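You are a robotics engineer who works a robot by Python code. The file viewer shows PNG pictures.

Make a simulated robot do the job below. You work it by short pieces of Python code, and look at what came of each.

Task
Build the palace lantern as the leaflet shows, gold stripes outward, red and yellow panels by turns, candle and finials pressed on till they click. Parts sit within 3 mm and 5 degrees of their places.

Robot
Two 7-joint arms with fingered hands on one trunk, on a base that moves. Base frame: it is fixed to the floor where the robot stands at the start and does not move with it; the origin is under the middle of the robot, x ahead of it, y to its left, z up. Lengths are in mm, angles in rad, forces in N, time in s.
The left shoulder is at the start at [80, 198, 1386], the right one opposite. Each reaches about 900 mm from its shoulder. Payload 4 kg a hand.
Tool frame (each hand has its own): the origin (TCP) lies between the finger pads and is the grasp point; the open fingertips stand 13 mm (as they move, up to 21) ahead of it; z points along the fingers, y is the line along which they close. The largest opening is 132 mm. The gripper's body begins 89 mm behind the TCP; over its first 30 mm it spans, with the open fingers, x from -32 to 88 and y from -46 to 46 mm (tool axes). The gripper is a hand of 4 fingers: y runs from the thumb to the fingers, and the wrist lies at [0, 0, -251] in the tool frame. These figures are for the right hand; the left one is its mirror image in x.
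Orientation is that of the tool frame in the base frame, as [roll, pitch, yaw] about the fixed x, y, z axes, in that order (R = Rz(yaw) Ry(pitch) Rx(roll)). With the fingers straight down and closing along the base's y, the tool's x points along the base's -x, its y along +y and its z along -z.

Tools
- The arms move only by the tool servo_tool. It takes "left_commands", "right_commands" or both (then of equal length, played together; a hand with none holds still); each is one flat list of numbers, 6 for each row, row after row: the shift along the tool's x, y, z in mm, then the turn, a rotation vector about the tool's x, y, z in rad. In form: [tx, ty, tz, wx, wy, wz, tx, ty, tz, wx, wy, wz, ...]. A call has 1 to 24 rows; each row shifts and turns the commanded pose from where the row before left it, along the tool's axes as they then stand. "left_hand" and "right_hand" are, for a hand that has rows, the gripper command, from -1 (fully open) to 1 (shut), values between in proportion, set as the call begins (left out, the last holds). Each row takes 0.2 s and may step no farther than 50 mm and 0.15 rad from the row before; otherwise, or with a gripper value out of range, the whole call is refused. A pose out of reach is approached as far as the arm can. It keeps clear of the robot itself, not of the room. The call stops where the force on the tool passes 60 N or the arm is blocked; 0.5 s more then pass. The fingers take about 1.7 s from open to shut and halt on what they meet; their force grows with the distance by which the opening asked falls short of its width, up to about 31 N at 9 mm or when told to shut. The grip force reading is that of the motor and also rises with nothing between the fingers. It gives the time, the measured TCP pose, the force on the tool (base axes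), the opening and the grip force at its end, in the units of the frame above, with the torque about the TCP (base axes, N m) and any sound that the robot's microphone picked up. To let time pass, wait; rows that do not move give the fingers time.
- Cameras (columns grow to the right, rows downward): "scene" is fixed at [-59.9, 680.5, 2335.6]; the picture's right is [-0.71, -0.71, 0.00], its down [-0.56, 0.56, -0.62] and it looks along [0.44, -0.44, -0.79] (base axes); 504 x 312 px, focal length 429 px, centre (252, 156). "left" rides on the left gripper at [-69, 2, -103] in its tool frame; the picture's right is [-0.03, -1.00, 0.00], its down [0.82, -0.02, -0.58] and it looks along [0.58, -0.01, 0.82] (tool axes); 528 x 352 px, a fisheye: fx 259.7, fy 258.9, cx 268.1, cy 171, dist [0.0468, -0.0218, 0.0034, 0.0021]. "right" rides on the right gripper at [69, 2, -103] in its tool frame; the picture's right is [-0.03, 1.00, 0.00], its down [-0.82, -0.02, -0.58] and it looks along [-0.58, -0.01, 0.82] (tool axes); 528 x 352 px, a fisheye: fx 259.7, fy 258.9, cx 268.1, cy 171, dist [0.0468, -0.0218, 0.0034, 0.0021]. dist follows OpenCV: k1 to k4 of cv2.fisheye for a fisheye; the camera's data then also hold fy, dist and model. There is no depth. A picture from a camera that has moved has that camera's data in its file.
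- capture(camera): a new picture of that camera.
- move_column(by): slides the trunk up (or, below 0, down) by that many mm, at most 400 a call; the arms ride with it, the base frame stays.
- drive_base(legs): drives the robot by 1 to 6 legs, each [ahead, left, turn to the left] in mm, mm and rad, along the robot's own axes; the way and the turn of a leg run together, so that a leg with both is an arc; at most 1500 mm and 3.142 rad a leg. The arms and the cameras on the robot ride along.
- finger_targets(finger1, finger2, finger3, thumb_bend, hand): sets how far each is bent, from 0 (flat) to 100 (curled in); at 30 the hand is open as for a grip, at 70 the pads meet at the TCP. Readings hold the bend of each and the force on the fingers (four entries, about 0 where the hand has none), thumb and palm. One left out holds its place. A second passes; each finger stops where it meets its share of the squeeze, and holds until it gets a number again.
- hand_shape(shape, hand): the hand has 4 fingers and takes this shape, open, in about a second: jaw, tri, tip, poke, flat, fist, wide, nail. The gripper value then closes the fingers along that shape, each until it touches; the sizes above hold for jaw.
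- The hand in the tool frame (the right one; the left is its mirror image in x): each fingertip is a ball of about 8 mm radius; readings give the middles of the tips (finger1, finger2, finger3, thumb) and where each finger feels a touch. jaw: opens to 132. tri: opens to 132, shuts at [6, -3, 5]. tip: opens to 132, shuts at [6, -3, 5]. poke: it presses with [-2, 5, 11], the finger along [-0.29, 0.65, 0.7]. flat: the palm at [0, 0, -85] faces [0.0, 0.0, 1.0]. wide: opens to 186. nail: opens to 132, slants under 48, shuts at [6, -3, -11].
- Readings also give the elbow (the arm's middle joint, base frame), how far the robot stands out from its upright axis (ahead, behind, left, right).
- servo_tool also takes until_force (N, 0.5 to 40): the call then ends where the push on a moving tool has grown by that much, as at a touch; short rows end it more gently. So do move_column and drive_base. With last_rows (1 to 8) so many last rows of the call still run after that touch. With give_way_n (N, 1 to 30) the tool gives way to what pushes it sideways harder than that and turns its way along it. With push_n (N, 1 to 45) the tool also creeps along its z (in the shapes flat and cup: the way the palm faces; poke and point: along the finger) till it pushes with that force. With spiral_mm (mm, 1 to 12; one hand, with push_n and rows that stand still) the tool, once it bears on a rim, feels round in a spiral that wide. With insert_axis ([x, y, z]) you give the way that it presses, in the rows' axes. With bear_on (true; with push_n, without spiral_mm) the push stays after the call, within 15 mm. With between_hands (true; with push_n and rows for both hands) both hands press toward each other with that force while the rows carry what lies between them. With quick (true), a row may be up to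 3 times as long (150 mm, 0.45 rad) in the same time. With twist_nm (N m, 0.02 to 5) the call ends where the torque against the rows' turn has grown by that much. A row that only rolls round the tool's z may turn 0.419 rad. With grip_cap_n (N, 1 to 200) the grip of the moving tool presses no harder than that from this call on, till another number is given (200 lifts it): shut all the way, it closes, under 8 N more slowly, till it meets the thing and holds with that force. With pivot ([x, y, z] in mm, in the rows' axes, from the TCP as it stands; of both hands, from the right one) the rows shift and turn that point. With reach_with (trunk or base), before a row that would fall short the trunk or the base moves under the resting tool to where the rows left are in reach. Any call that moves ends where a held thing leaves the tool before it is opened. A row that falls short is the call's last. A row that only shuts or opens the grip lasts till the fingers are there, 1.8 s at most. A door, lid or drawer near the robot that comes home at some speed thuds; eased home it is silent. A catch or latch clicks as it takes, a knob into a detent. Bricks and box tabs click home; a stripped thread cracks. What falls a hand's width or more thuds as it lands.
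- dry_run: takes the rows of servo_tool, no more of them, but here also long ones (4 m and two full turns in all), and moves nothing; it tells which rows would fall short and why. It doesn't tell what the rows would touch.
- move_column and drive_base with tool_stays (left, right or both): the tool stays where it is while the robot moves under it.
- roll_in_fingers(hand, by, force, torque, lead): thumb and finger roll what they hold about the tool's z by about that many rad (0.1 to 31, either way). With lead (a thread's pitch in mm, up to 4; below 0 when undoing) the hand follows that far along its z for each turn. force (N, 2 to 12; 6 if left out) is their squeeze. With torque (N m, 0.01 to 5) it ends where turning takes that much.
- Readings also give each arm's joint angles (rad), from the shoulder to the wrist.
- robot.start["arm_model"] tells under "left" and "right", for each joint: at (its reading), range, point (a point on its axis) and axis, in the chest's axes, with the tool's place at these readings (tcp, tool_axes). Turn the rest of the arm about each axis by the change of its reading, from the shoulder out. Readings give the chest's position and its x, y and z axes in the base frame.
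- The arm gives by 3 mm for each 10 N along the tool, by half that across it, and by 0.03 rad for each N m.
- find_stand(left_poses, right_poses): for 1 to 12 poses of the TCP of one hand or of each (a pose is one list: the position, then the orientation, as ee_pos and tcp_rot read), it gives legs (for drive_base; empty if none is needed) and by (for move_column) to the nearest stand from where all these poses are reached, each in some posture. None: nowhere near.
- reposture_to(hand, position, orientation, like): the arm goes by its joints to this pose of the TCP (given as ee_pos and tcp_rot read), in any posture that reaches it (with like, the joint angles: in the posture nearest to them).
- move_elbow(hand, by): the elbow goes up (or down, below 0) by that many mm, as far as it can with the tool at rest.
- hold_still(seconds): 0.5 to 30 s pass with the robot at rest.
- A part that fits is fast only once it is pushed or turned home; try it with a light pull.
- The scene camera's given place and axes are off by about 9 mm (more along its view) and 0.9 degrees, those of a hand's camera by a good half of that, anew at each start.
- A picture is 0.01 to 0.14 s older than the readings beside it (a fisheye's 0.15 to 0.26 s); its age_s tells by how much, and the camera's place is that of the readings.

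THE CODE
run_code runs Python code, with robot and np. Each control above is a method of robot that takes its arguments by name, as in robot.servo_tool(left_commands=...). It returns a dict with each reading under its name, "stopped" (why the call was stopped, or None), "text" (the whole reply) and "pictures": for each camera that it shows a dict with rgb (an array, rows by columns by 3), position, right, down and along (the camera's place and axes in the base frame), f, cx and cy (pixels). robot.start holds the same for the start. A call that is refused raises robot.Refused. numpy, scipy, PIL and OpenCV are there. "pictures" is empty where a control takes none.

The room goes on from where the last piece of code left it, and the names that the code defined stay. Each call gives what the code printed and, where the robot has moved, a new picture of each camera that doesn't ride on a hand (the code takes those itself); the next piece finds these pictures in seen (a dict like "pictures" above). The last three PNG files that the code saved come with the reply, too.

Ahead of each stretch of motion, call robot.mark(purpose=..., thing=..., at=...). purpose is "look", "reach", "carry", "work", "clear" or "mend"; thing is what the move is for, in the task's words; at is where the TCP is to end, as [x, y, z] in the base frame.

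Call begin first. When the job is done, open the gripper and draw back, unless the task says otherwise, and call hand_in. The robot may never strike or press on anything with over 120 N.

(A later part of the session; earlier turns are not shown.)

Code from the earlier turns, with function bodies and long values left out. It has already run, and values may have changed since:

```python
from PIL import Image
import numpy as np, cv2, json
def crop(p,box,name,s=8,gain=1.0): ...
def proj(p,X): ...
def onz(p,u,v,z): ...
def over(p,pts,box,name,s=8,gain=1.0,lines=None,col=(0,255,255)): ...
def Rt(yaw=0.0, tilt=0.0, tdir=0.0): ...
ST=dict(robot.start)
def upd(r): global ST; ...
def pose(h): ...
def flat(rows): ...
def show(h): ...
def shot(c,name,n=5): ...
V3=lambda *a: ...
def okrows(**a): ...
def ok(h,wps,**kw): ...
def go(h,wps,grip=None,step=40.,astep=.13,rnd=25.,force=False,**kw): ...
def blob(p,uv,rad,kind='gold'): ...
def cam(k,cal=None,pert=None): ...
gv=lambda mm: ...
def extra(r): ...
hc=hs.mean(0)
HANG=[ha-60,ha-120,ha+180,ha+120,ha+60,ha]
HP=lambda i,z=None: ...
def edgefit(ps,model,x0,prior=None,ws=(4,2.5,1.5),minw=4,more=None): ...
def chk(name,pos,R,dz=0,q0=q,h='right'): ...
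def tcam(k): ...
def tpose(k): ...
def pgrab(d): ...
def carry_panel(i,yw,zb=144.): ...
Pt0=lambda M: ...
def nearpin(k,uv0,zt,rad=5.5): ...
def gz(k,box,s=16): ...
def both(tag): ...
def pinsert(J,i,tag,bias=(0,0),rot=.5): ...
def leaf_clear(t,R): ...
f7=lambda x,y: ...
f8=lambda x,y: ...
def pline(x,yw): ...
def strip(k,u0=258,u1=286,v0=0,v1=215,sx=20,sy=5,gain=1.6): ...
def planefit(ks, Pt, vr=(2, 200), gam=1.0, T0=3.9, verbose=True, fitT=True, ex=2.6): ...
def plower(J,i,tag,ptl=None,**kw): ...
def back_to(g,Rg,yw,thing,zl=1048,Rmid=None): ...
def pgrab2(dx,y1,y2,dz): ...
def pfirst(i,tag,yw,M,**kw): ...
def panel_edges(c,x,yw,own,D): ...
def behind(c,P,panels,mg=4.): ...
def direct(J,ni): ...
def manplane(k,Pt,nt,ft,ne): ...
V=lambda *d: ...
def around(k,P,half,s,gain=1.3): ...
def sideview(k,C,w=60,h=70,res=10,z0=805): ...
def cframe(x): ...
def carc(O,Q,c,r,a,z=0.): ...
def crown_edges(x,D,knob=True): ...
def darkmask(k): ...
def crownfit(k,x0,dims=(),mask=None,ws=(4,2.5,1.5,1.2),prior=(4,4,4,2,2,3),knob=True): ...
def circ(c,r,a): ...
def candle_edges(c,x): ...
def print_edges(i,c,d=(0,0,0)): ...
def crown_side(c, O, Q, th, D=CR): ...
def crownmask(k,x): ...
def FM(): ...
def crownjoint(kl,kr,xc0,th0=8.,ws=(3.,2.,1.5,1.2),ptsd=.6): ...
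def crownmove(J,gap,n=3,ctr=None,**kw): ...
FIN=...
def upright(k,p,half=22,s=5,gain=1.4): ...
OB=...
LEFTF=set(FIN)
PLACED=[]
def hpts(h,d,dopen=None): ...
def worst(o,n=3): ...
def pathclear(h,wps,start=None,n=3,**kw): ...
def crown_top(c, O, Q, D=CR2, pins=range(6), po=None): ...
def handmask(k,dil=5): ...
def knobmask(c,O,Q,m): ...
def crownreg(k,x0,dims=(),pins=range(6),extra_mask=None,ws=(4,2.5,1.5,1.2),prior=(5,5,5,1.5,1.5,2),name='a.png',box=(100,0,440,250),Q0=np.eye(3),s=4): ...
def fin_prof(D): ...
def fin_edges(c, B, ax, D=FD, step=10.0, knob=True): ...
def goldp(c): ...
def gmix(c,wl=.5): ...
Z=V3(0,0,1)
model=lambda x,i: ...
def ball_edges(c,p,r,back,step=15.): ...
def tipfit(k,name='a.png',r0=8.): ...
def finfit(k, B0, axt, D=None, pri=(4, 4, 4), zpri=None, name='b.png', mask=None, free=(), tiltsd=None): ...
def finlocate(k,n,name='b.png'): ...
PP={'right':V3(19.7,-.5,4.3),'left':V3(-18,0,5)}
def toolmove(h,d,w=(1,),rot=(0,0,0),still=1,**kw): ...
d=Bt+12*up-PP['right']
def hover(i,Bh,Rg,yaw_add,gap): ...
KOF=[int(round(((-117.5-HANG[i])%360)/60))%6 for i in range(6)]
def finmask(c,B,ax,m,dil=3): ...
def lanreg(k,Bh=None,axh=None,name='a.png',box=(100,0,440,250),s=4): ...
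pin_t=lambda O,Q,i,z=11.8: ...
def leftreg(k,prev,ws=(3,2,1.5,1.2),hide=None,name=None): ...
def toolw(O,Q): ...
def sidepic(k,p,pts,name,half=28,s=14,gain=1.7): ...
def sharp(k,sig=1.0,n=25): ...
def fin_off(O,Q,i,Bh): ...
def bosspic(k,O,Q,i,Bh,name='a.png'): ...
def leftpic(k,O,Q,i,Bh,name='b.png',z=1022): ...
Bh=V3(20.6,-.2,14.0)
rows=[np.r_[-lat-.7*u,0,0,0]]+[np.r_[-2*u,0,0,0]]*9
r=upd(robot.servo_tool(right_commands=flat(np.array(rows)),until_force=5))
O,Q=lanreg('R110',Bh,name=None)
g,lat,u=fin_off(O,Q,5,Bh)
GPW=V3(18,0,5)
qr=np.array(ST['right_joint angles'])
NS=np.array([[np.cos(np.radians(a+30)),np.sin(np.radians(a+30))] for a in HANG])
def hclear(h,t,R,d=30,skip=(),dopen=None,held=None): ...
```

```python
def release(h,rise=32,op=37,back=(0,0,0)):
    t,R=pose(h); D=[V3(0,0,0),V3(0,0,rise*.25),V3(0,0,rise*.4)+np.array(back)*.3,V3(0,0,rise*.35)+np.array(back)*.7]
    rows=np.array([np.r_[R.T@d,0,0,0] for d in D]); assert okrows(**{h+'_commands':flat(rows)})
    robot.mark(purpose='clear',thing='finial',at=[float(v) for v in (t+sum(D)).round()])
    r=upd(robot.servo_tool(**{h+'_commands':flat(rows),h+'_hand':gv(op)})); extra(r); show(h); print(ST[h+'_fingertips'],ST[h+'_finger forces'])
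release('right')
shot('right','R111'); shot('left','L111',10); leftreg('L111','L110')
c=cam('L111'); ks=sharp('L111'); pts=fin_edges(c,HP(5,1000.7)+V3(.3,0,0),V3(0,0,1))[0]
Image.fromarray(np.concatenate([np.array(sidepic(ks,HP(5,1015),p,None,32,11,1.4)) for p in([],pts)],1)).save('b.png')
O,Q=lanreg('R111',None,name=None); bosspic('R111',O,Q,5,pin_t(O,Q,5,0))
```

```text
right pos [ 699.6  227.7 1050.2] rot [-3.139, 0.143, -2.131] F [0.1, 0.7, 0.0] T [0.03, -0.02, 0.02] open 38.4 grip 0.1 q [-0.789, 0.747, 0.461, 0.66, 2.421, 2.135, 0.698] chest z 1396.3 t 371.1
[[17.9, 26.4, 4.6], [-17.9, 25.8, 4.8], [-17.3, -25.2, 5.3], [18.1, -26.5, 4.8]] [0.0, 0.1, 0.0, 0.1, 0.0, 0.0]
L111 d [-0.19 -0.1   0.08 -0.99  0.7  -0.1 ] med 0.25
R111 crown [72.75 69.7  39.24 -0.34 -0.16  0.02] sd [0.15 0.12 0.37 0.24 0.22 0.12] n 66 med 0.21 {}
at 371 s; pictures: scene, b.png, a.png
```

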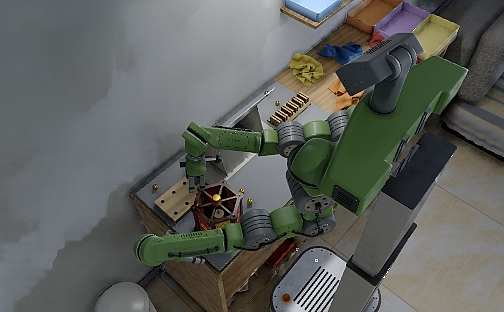

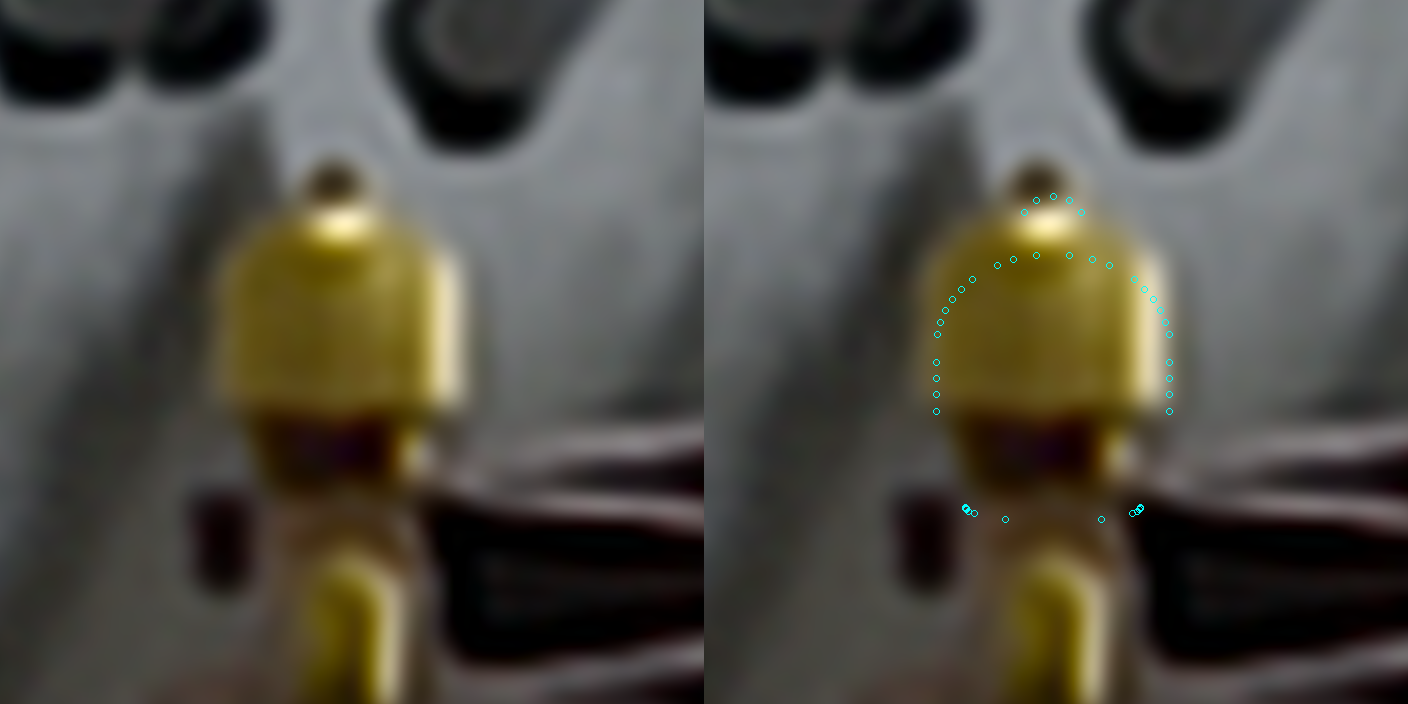

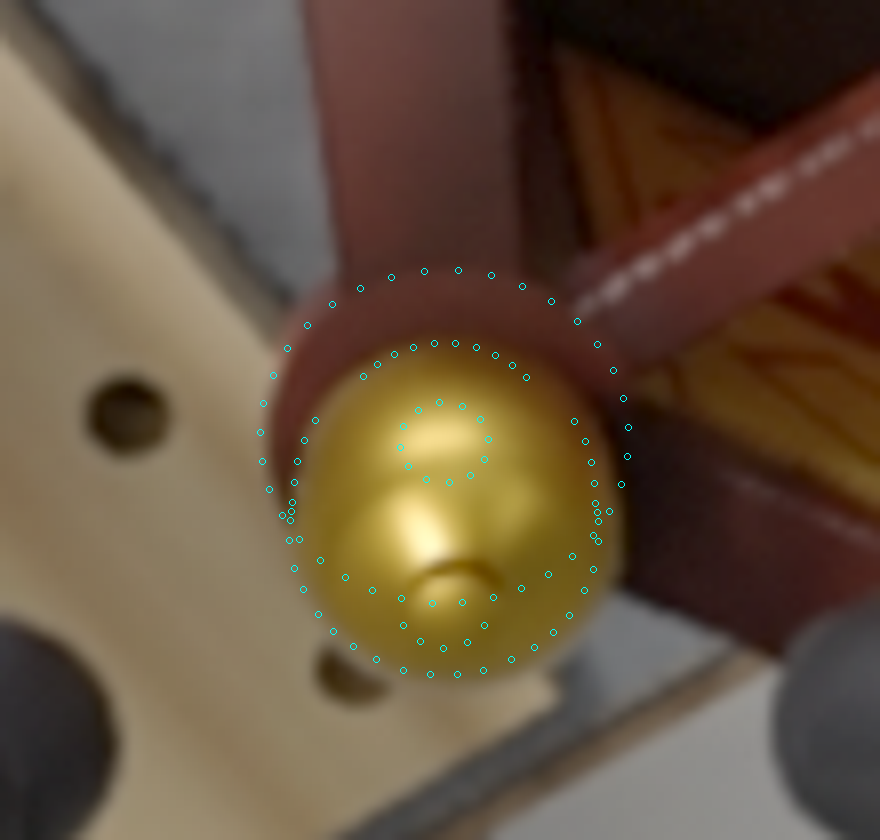

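```python
FD=dict(R=10.7,z1=8.,z2=19.,hd=6.5,zk=27.,rk=3.,rf=7.2,ch=.5)
KS=(('R102','fc'),('R103','fc'),('R97','fc'),('R29','fa'),('R10','fe'),('R8','fe'),('R40','fa'))
cs=[gmix(cam(k)) for k,n in KS]; dn=['R','z1','z2','hd','rf']; B0=[]
for (k,n) in KS:
    c=cam(k); uv=blob(c,proj(c,FIN[n][None])[0],34 if k=='R103' else 28); B0.append(onz(c,*uv,824)-V3(0,0,14))
B0=np.array(B0); nb=B0.size
model=lambda x,i:fin_edges(cs[i],x[3*i:3*i+3],Z,dict(FD,**dict(zip(dn,x[nb:]))),knob=False)
x,sd,med=edgefit(cs,model,np.r_[B0.ravel(),[FD[d] for d in dn]],np.r_[[3,3,1.]*len(KS),.5,.4,.5,.7,.4],ws=(3,2,1.5,1.2))
print(x[:nb].reshape(-1,3),dict(zip(dn,x[nb:].round(2))),sd[nb:],med)
FD.update(zip(dn,x[nb:])); ims=[]
for i,(k,n) in enumerate(KS[:4]):
    c=cam(k); uv=proj(c,FIN[n][None])[0].round().astype(int)
    ims.append(np.array(over(c,fin_edges(c,x[3*i:3*i+3],Z)[0],(uv[0]-30,uv[1]-30,uv[0]+30,uv[1]+30),None,6,1.3)))
Image.fromarray(np.concatenate(ims,1)).save('a.png')
def finlocate(k,n,name='b.png'):
    c=cam(k); t,R=tpose(k); uv=proj(c,FIN[n][None])[0]; rad=int(16*260/np.linalg.norm(FIN[n]-c['position']))+6; uv=blob(c,uv,rad); B=onz(c,*uv,824)-V3(0,0,14)
    Bt=finfit(k,R.T@(B-t),R[2],zpri=1.,name=name); print('world',t+R@Bt); return Bt,R[2]
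Bt,up=finlocate('R102','fc',None); b=finfit('R103',Bt-d,up,zpri=1.,mask=handmask('R103',1),name=None); b=finfit('R107',b-V3(2,0,1.5),up,zpri=.3,mask=handmask('R107',0)); b=finfit('R110',b,up,zpri=.3,mask=handmask('R107',0),name=None)
O,Q=lanreg('R110',Bh,name=None); print(pin_t(O,Q,5,0))
```

```text
[[ 597.56 -288.59  809.78]
 [ 597.45 -290.47  811.32]
 [ 599.27 -288.01  810.22]
 [ 658.04   42.92  809.22]
 [ 980.1  -444.83  810.71]
 [ 980.28 -445.79  810.19]
 [ 655.33   43.    809.36]] {'R': np.float64(10.43), 'z1': np.float64(8.61), 'z2': np.float64(17.51), 'hd': np.float64(6.48), 'rf': np.float64(6.86)} [0.05 0.3  0.31 0.49 0.17] 0.1713237414499461
R102 foot in tool [26.12  1.67 63.59] sd [0.18 0.06 0.56] med 0.11
world [ 597.53 -288.63  809.89]
R103 foot in tool [24.06 -0.34 16.51] sd [0.17 0.06 0.38] med 0.19
R107 foot in tool [21.95  0.05 14.81] sd [0.19 0.18 0.31] med 0.3
R110 foot in tool [21.56  0.06 14.67] sd [0.17 0.21 0.3 ] med 0.22
R110 crown [68.98 69.12  7.59 -0.02 -0.06  0.08] sd [0.15 0.11 0.38 0.28 0.32 0.15] n 39 med 0.14 {}
[21.15 -0.78 14.68]
at 371 s; pictures: a.png, b.png
```

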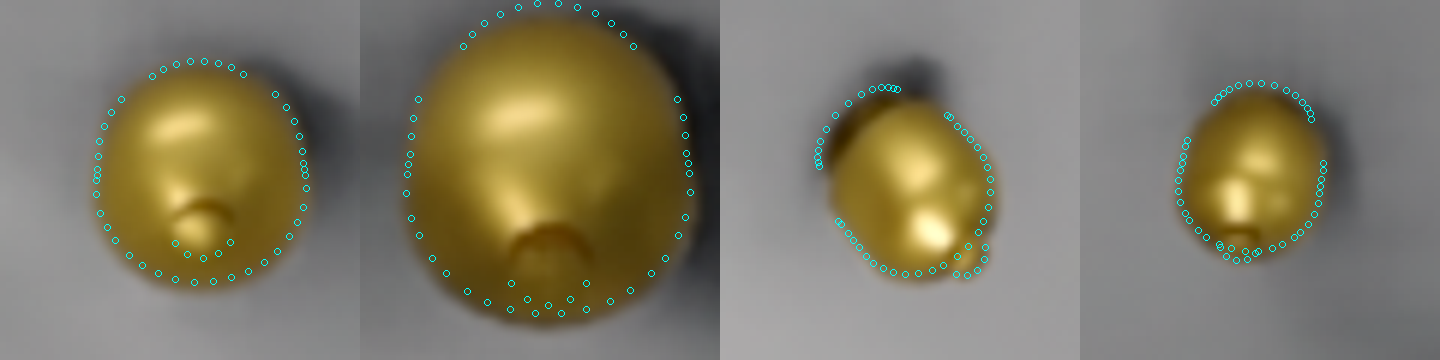

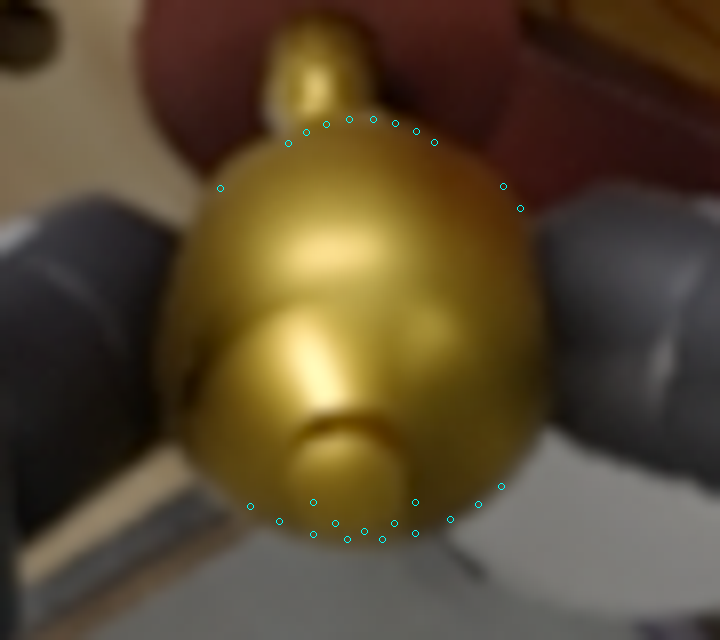

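```python
FD=dict(R=10.7,z1=7.5,z2=19.,hd=6.5,zk=27.,rk=3.,rf=2.,ch=.5)
KS=(('R102','fc'),('R103','fc'),('R29','fa'),('R10','fe'),('R8','fe'),('R40','fa'))
def fin_prof(D):
    a=np.radians(np.arange(0,91,7.5))
    return np.r_[[(D['R']-D['ch'],D['z1']-D['ch']),(D['R'],D['z1'])],np.c_[D['R']*np.cos(a),D['z2']+D['hd']*np.sin(a)]]
cs=[gmix(cam(k)) for k,n in KS]; dn=['R','z1','z2','hd']; B0=[]
for (k,n) in KS:
    c=cam(k); uv=blob(c,proj(c,FIN[n][None])[0],34 if k=='R103' else 28); B0.append(onz(c,*uv,824)-V3(0,0,14))
B0=np.array(B0); nb=B0.size
model=lambda x,i:fin_edges(cs[i],x[3*i:3*i+3],Z,dict(FD,**dict(zip(dn,x[nb:]))),knob=False)
x,sd,med=edgefit(cs,model,np.r_[B0.ravel(),[FD[d] for d in dn]],np.r_[[3,3,1.]*len(KS),.5,.5,.7,1.],ws=(3,2,1.5,1.2))
print(x[:nb].reshape(-1,3),dict(zip(dn,x[nb:].round(2))),sd[nb:],med)
FD.update(zip(dn,x[nb:])); ims=[]
for i,(k,n) in enumerate(KS[:4]):
    c=cam(k); uv=proj(c,FIN[n][None])[0].round().astype(int)
    ims.append(np.array(over(c,fin_edges(c,x[3*i:3*i+3],Z)[0],(uv[0]-30,uv[1]-30,uv[0]+30,uv[1]+30),None,6,1.3)))
Image.fromarray(np.concatenate(ims,1)).save('a.png')
Bt,up=finlocate('R102','fc',None); b=finfit('R103',Bt-d,up,zpri=1.,mask=handmask('R103',1),name=None); b=finfit('R107',V3(21,0,14.7),up,zpri=.3,mask=handmask('R107',-2)); b=finfit('R110',b,up,zpri=.3,mask=handmask('R107',-2),name='c.png')
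```

```text
[[ 597.66 -288.47  809.43]
 [ 597.54 -290.39  810.93]
 [ 657.64   41.54  809.61]
 [ 980.1  -444.83  810.65]
 [ 980.3  -445.81  810.08]
 [ 654.91   41.91  809.69]] {'R': np.float64(10.4), 'z1': np.float64(8.3), 'z2': np.float64(17.61), 'hd': np.float64(6.98)} [0.05 0.42 0.45 0.69] 0.17865983716376307
R102 foot in tool [25.97  1.68 64.04] sd [0.17 0.07 0.56] med 0.13
world [ 597.65 -288.47  809.46]
R103 foot in tool [23.97 -0.36 16.99] sd [0.15 0.06 0.36] med 0.14
R107 foot in tool [22.27 -0.19 14.28] sd [0.18 0.14 0.3 ] med 0.19
R110 foot in tool [22.14 -0.3  14.08] sd [0.15 0.15 0.3 ] med 0.2
at 371 s; pictures: a.png, b.png, c.png
```

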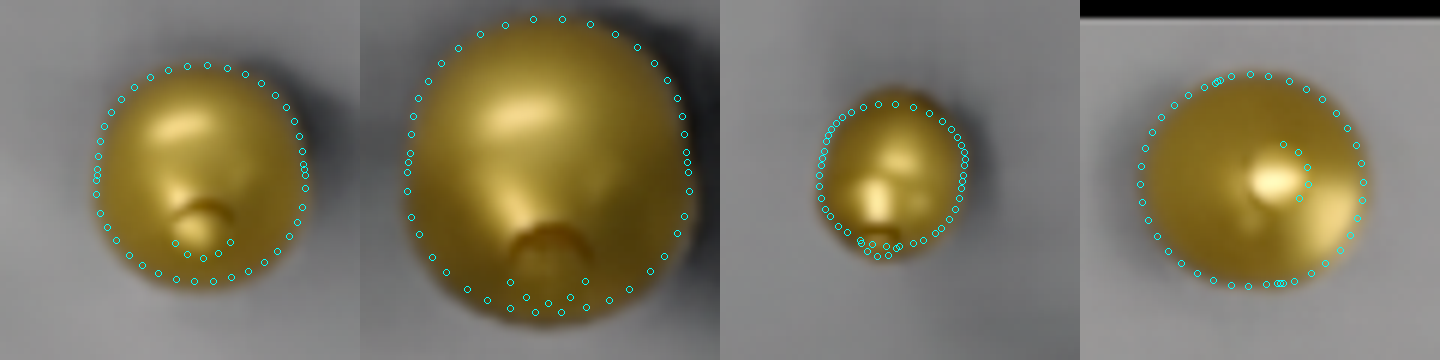

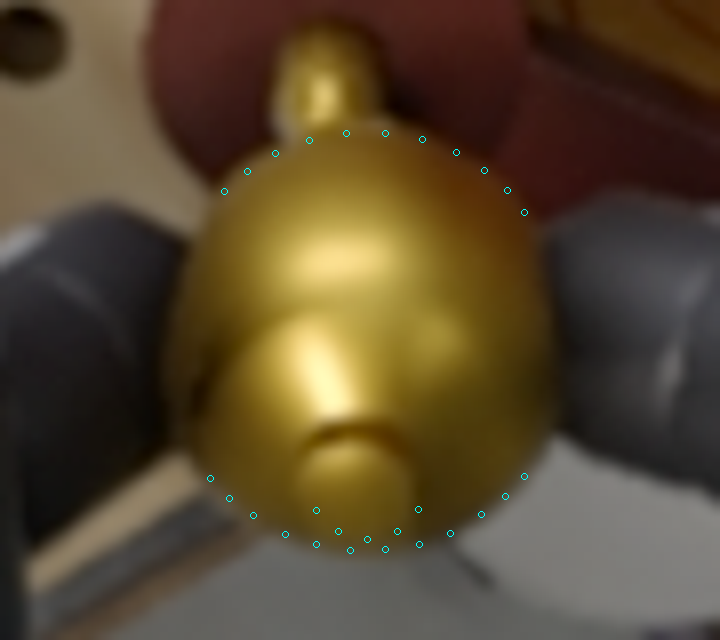

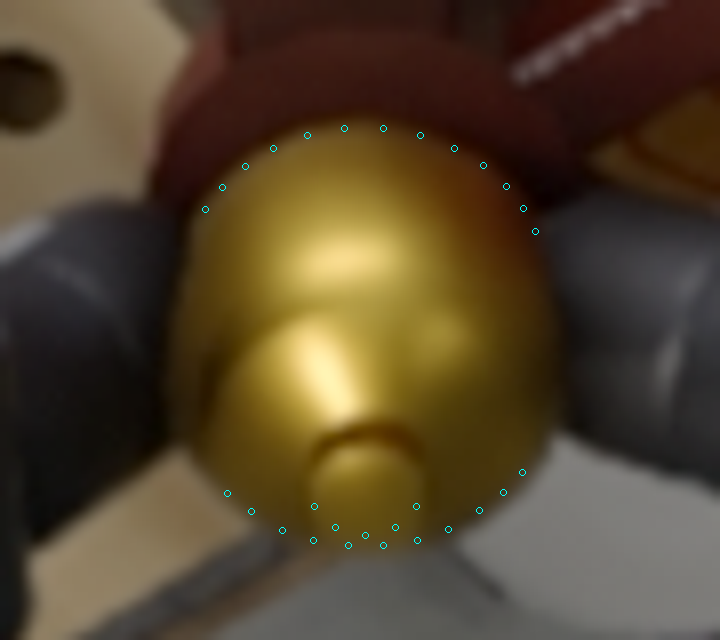

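```python
PP['right']=V3(19.7,-.5,5.5); FIN['fa']=V3(656.3,42,824)
Rg=Rt(50,10,50); tg=FIN['fa']-Rg@GPW; t,R=pose('right')
wps=[(V3(682,45,1052),Rt(54,9,54)),(tg+V3(2,-14,110),Rg),(tg+V3(0,-4,42),Rg)]
print(ok('right',wps,rnd=50),pathclear('right',wps,d=26,n=5))
```

```text
True [('p5', 10), ('p0', 22), ('lantern', 22), ('fa', 26), ('fb', 36)]
at 371 s; pictures: scene
```

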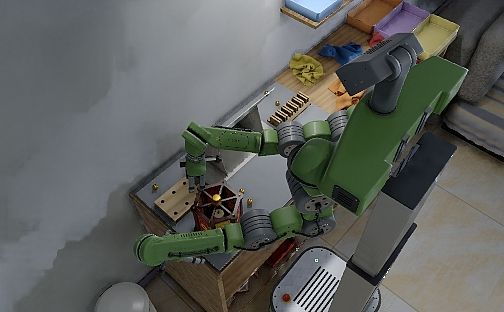

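```python
wps=[(t+V3(-4,-30,14),R),(V3(680,40,1052),Rt(54,9,54)),(tg+V3(2,-14,110),Rg),(tg+V3(0,-4,42),Rg)]
print(pathclear('right',wps,d=26,n=5))
robot.mark(purpose='reach',thing='finial',at=[float(v) for v in tg.round()])
go('right',wps,rnd=50)
shot('right','R112'); Bt,up=finlocate('R112','fa'); d=Bt+14*up-PP['right']; print(d); crop(cam('R112'),(0,0,528,352),'a.png',2,1.3)
```

```text
[('p5', 14), ('lantern', 22), ('fa', 26), ('p0', 30), ('fb', 36)]
right pos [663.2  49.2 876.1] rot [3.138, 0.172, -2.268] F [0.3, 0.2, 0.1] T [0.0, 0.02, 0.01] open 38.4 grip 0.0 q [-0.588, 0.016, 0.552, 1.185, 2.559, 1.923, 0.747] chest z 1395.1 t 373.6
 err [-3.94 -1.71  2.05] [0.02 0.25 0.09]
R112 foot in tool [22.95  0.54 63.03] sd [0.19 0.08 0.61] med 0.17
world [656.39  40.18 810.51]
[ 0.82  1.09 43.74]
at 374 s; pictures: scene, b.png, a.png
```

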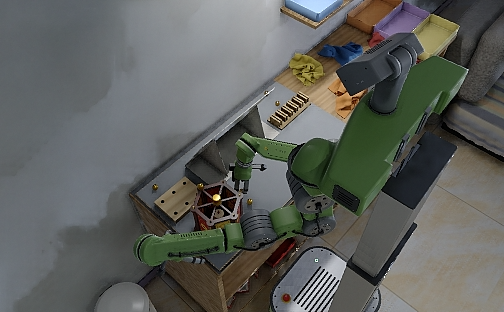

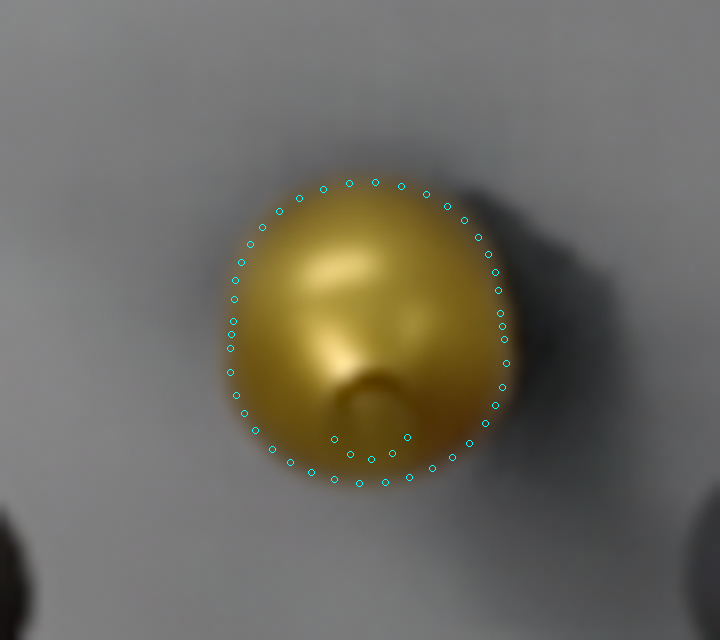

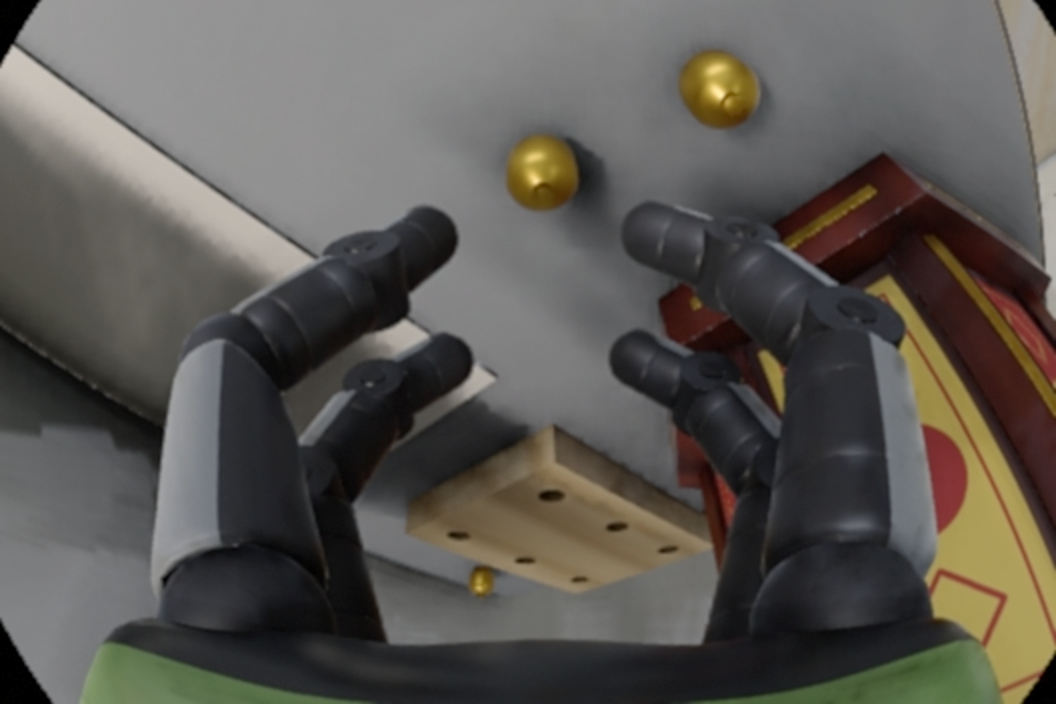

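```python
print(finlocate('R112','fb',None))
toolmove('right',d,(2,3,3,2,1))
shot('right','R113'); Bt2=finfit('R113',Bt-d,up,zpri=1.,mask=handmask('R113',1)); e=Bt2+14*up-PP['right']; print('pinch error',e); crop(cam('R113'),(130,30,400,230),'a.png',4,1.3)
```

```text
R112 foot in tool [50.97 51.79 58.37] sd [0.1  0.19 0.54] med 0.14
world [598.84  51.19 810.43]
(array([50.97, 51.79, 58.37]), array([-0.17,  0.  , -0.98]))
right pos [668.1  54.1 832.4] rot [3.138, 0.174, -2.268] F [-0.2, 0.9, -0.2] T [-0.02, 0.02, 0.01] open 38.4 grip 0.0 q [-0.595, 0.089, 0.436, 1.096, 2.644, 1.742, 0.834] chest z 1395.1 t 374.9
R113 foot in tool [23.55 -0.35 18.34] sd [0.18 0.07 0.44] med 0.18
pinch error [ 1.41  0.21 -0.94]
at 375 s; pictures: scene, b.png, a.png
```

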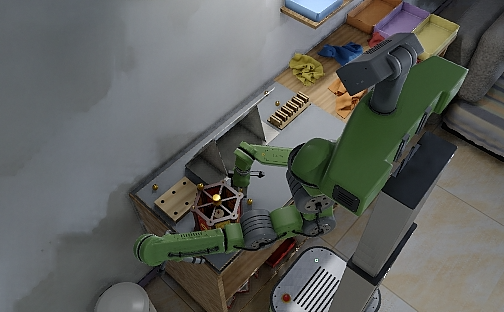

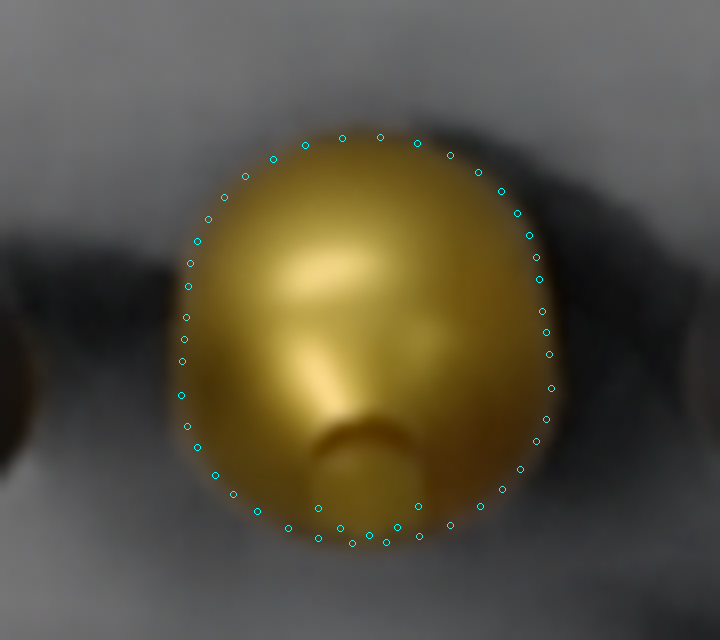

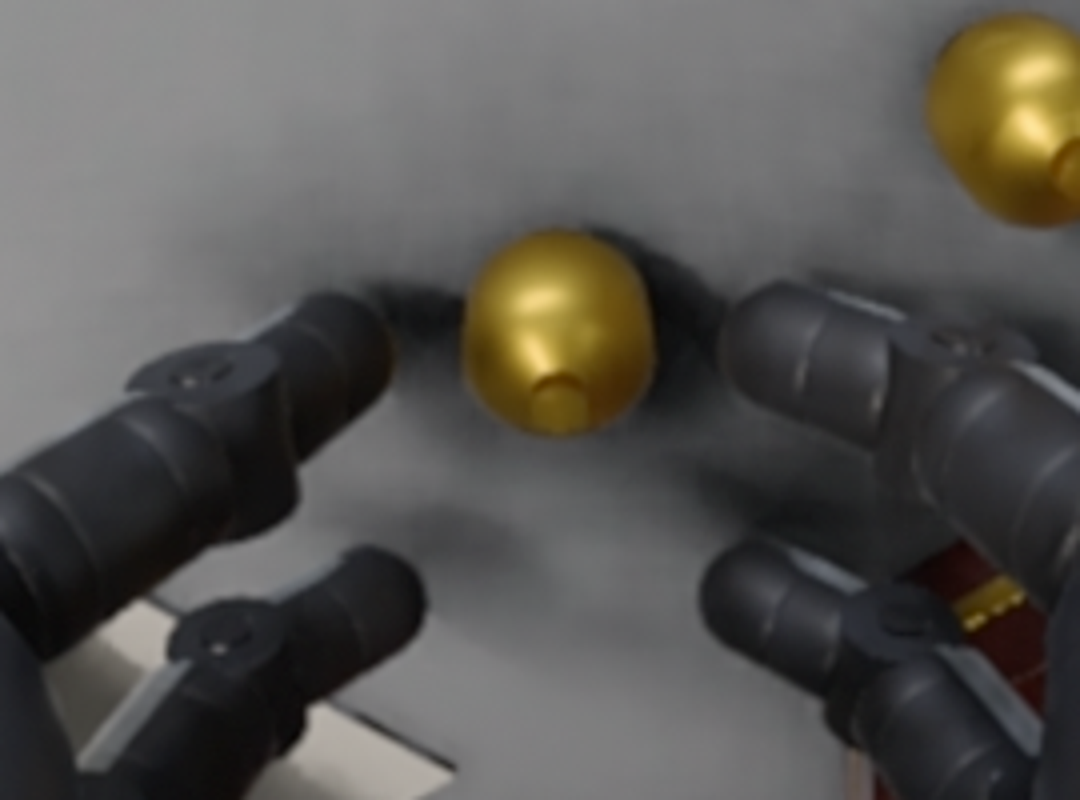

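```python
def pinch(h,e,n=10):
    e=np.array(e,float); e[np.abs(e)<.6]=0
    rows=np.array([np.r_[e,0,0,0]]+[[0.]*6]*n)
    r=upd(robot.servo_tool(**{h+'_commands':flat(rows),h+'_hand':1.},grip_cap_n=15)); extra(r); show(h); print(ST[h+'_fingertips'],ST[h+'_finger forces'],r.get(h+'_touch'))
pinch('right',(1.2,0,-.8))
shot('right','R114'); Bh=finfit('R114',Bt2-V3(1,0,-.3),up,zpri=.5,mask=handmask('R114',-2))
t,R=pose('right'); th_,Rh=hover(2,Bh,R,10,12)
wps=[(t+V3(0,-6,50),R),(V3(655,30,1060),R),(V3(570,130,th_[2]+22),Rh),(th_+V3(0,0,12),Rh),(th_,Rh)]
print(ok('right',wps,rnd=50),pathclear('right',wps,d=16,skip=('fa',),held=Bh+14*up,n=5))
```

```text
{'left_mean force': [-0.03, 0.27, -0.05], 'right_mean force': [0.04, -0.03, 0.2]} []
right pos [668.   55.1 831.2] rot [3.138, 0.174, -2.268] F [0.2, 0.0, -0.2] T [0.02, 0.02, 0.02] open 10.9 grip 15.5 q [-0.595, 0.084, 0.438, 1.101, 2.642, 1.744, 0.834] chest z 1395.0 t 377.6
[[17.4, 16.9, 3.1], [-18.0, 6.9, 5.2], [-18.7, -3.8, 4.8], [17.5, -16.0, 5.4]] [12.2, 0.1, 0.0, 0.0, 12.1, 0.1] [[17.3, 11.8, 3.9], None, None, [17.7, -9.7, 4.9]]
R114 foot in tool [21.81  0.75 18.1 ] sd [0.18 0.1  0.44] med 0.22
True [('counter', 1), ('p2', 11), ('fb', 19), ('lantern', 19), ('knob', 29)]
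at 378 s; pictures: scene, b.png
```

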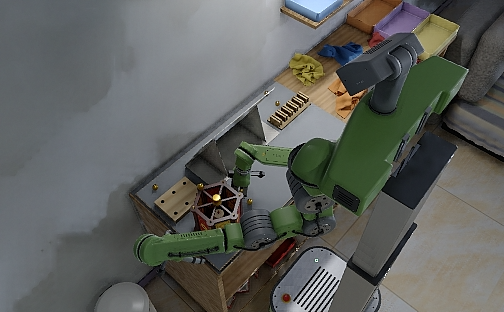

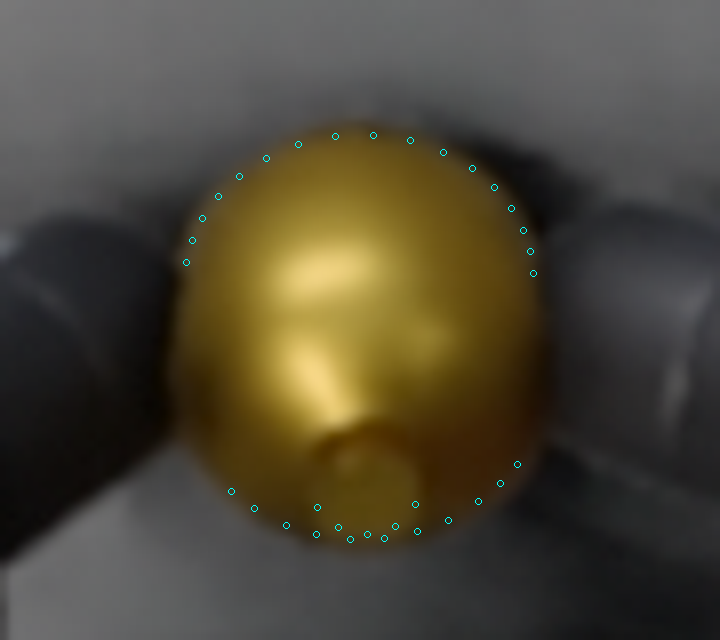

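```python
robot.mark(purpose='carry',thing='finial',at=[float(v) for v in (th_-V3(0,0,24)).round()])
go('right',wps,rnd=50); print(ST['right_fingertips'],ST['right_finger forces']); LEFTF.discard('fa')
NK=[115]; LK=['L111']
def measure(i,Bh,fit=False,left=True,z=1022):
    k='R%d'%NK[0]; kl='L%d'%NK[0]; NK[0]+=1; shot('right',k)
    O,Q=lanreg(k,Bh,name=None)
    if fit:
        B=finfit(k,Bh,-Q[:,2],zpri=.3,mask=handmask(k,-2),name=None); Bh=B-V3(.5,0,0)
    g,lat,u=fin_off(O,Q,i,Bh); bosspic(k,O,Q,i,Bh)
    if left: shot('left',kl,10); leftreg(kl,LK[0]); LK[0]=kl; leftpic(kl,O,Q,i,Bh,z=z)
    return Bh,g,lat,u
Bh,g,lat,u=measure(2,Bh,True,z=1028)
```

```text
right pos [ 528.7  222.9 1046.3] rot [-3.138, 0.169, -2.091] F [1.3, 0.6, -0.5] T [0.03, 0.0, -0.02] open 10.8 grip 14.9 q [-1.049, 0.229, 0.787, 1.066, 2.169, 2.459, 0.689] chest z 1399.2 t 380.7
 err [0.46 2.05 0.2 ] [-0.45 -0.21  0.07]
[[17.4, 16.9, 3.1], [-18.0, 6.9, 5.2], [-18.7, -3.8, 4.8], [17.5, -16.0, 5.4]] [12.2, 0.0, 0.1, 0.0, 12.2, 0.1]
R115 crown [-17.32 -72.11  49.3    0.17  -0.17  -0.07] sd [0.07 0.11 0.22 0.13 0.18 0.08] n 96 med 0.28 {}
R115 foot in tool [21.85  0.51 17.95] sd [0.13 0.09 0.31] med 0.15
gap 12.68 lateral [-2.15  0.84  0.36]
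L115 d [-0.63  0.55 -0.54 -0.68  0.15  1.97] med 0.26
at 381 s; pictures: scene, a.png, b.png
```

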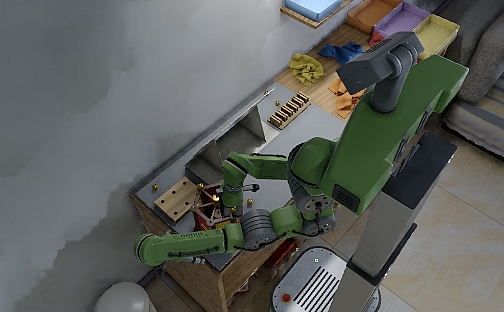

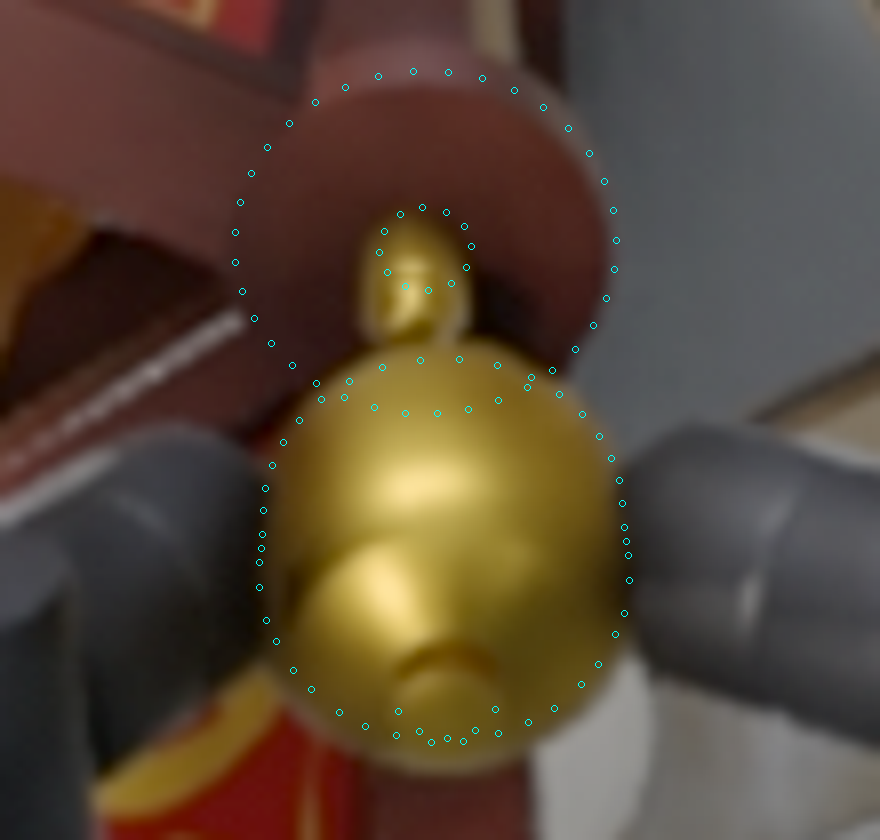

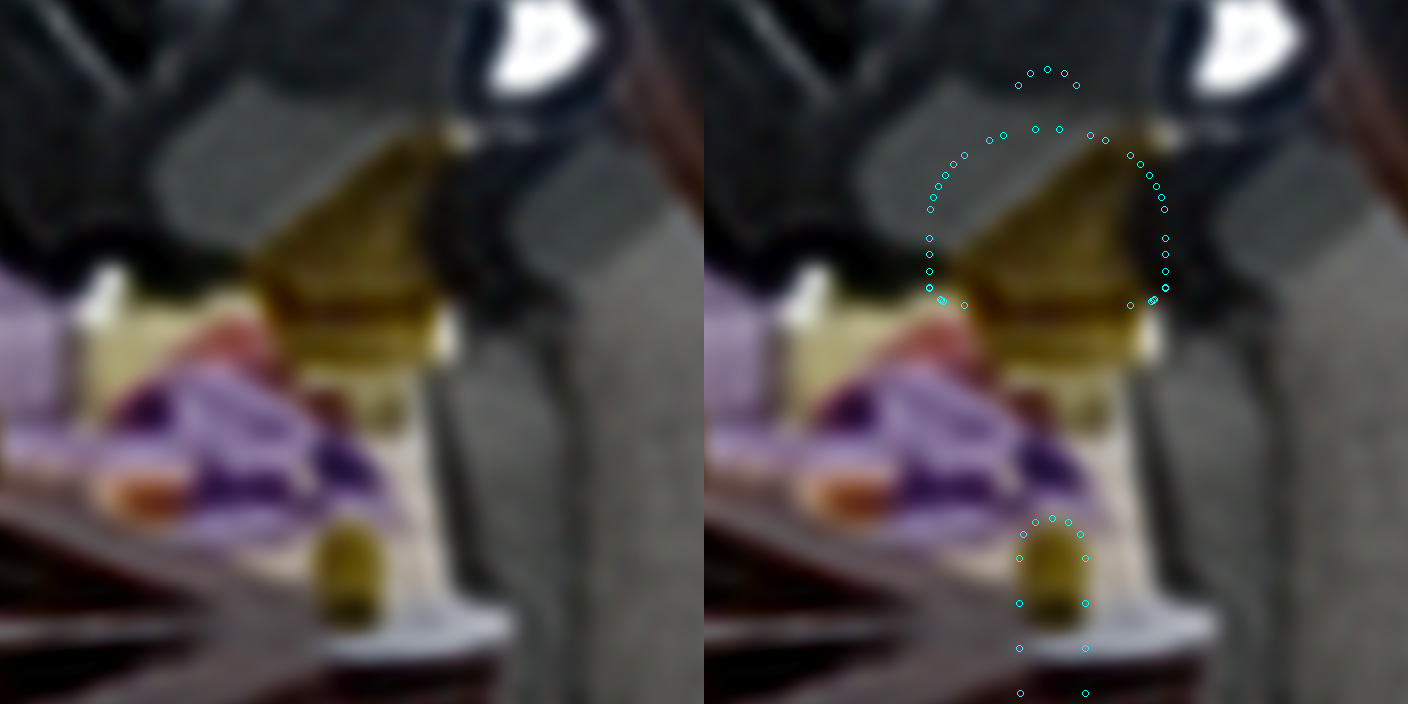

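```python
fin_edges.__defaults__=(FD,10.,True)
def localfit(k,O,Q,i,Bh):
    # shift of the target boss and pin in the crown's plane
    c=tcam(k); kk=KOF[i]; cc=85*np.array([np.cos(np.radians(60*kk)),np.sin(np.radians(60*kk))]); m=finmask(c,Bh,-Q[:,2],handmask(k,2),5)
    P,T=carc(O,Q,cc,13.9,np.arange(0,360,7.5)); u=np.clip(proj(c,P).round().astype(int),0,[527,351]); v=m[u[:,1],u[:,0]]==0; P,T=P[v],T[v]
    x,sd,med=edgefit([c],lambda x,j:(P+Q[:,:2]@x,T),np.zeros(2),np.array([1.,1.]),ws=(2.5,1.8,1.3),minw=2.5)
    print('local',x,sd,round(med,2),len(P)); return O+Q[:,:2]@x
O,Q=lanreg('R115',Bh,name=None); O=localfit('R115',O,Q,2,Bh); g,lat,u=fin_off(O,Q,2,Bh)
def measure(i,Bh,fit=False,left=True,z=1022,h='right'):
    k='%s%d'%(h[0].upper(),NK[0]); kl='L%d'%NK[0]; NK[0]+=1; shot(h,k)
    O,Q=lanreg(k,Bh,name=None); O=localfit(k,O,Q,i,Bh)
    if fit:
        B=finfit(k,Bh,-Q[:,2],zpri=.3,mask=handmask(k,-2),name=None); Bh=B-V3(.5 if h=='right' else -.5,0,0)
    g,lat,u=fin_off(O,Q,i,Bh); bosspic(k,O,Q,i,Bh)
    if left: shot('left',kl,10); leftreg(kl,LK[0]); LK[0]=kl; leftpic(kl,O,Q,i,Bh,z=z)
    return Bh,g,lat,u
toolmove('right',-lat-(g-3.)*u,(2,2,1))
Bh,g,lat,u=measure(2,Bh)
```

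```text
R115 crown [-17.31 -72.09  49.28   0.16  -0.18  -0.07] sd [0.08 0.12 0.22 0.13 0.18 0.08] n 95 med 0.28 {}
local [-1.08 -0.65] [0.1  0.08] 0.06 33
gap 12.67 lateral [-1.08  1.43  0.18]
right pos [ 529.8  219.3 1036.5] rot [-3.138, 0.173, -2.09] F [-0.1, 0.0, -1.4] T [-0.02, 0.02, 0.04] open 10.8 grip 14.9 q [-1.044, 0.22, 0.759, 1.086, 2.197, 2.424, 0.71] chest z 1399.2 t 381.5
R116 crown [-19.83 -70.15  40.66   0.15  -0.03   0.18] sd [0.07 0.11 0.24 0.14 0.21 0.08] n 97 med 0.25 {}
local [-0.39 -0.3 ] [0.11 0.09] 0.07 29
gap 3.5 lateral [-0.35 -1.04  0.06]
L116 d [ 0.26 -0.34  0.34  0.23 -0.26 -0.98] med 0.27
at 382 s; pictures: scene, a.png, b.png
```

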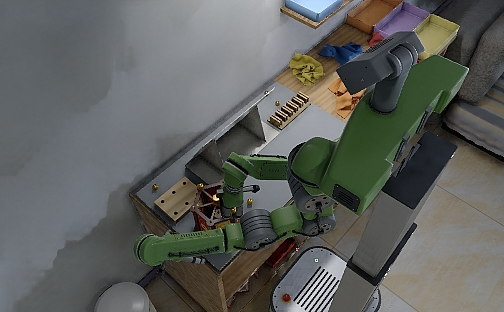

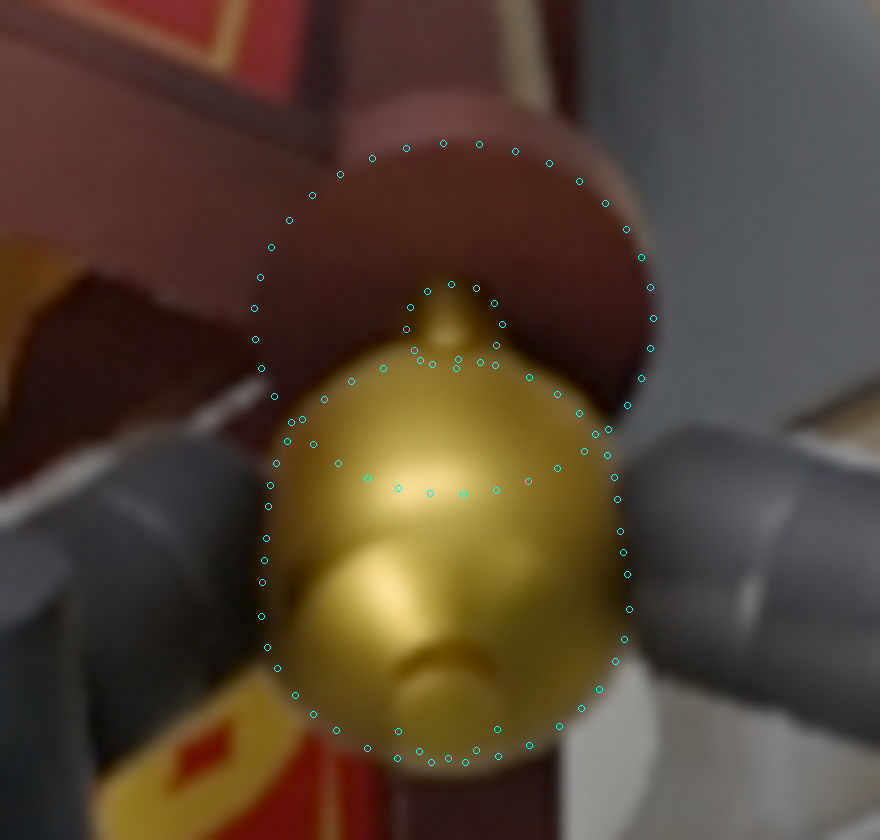

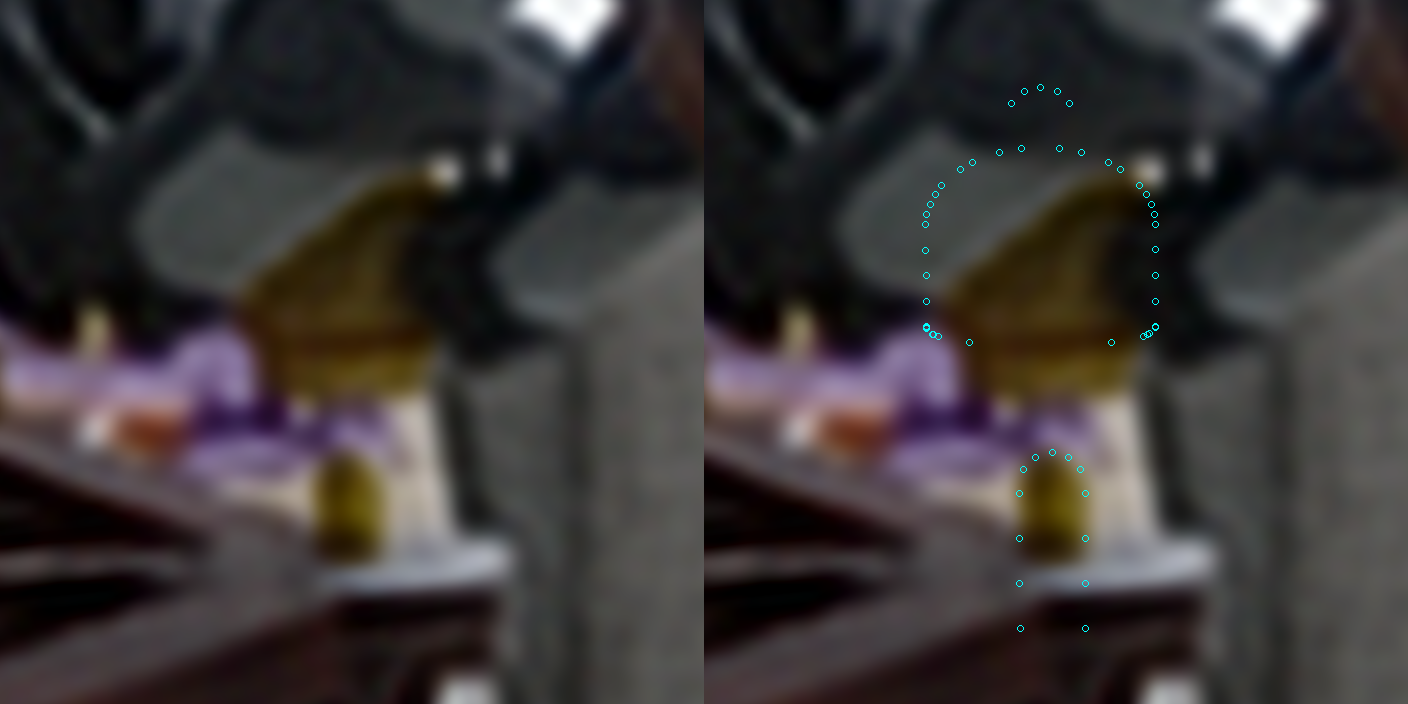

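```python
def presson(h,g,lat,u,f=6,corr=.7):
    n=int(np.ceil((g+11.8+4.5)/2)); rows=[np.r_[-lat*corr-.7*u,0,0,0]]+[np.r_[-2*u,0,0,0]]*n
    t,R=pose(h); robot.mark(purpose='work',thing='finial',at=[float(v) for v in (t-V3(0,0,g+12)).round()])
    r=upd(robot.servo_tool(**{h+'_commands':flat(np.array(rows))},until_force=f)); show(h); print(r['stopped'],'| heard:',r.get('heard'),ST[h+'_finger forces']); return r
r=presson('right',g,lat,u)
_=measure(2,Bh,z=1015)
```

```text
right pos [ 528.6  221.6 1021.1] rot [-3.137, 0.172, -2.09] F [-0.3, 0.4, 1.3] T [-0.03, 0.02, -0.03] open 10.9 grip 14.5 q [-1.045, 0.222, 0.717, 1.1, 2.232, 2.375, 0.747] chest z 1399.1 t 384.4
stopped in row 11 (right hand): the force on the tool changed by as much as was asked; the commanded pose now lies on the row's line, as far along as the tool got | heard: snap [13.0, 0.0, 0.1, 0.0, 13.0, 0.1]
R117 crown [-22.63 -71.22  25.81   0.02   0.     0.45] sd [0.07 0.15 0.2  0.1  0.16 0.08] n 93 med 0.3 {}
local [-0.39 -0.25] [0.09 0.11] 0.04 22
gap -11.82 lateral [ 0.17 -0.21 -0.03]
L117 d [ 0.58  0.27  0.11  0.74 -1.01 -2.03] med 0.24
at 384 s; pictures: scene, a.png, b.png
```

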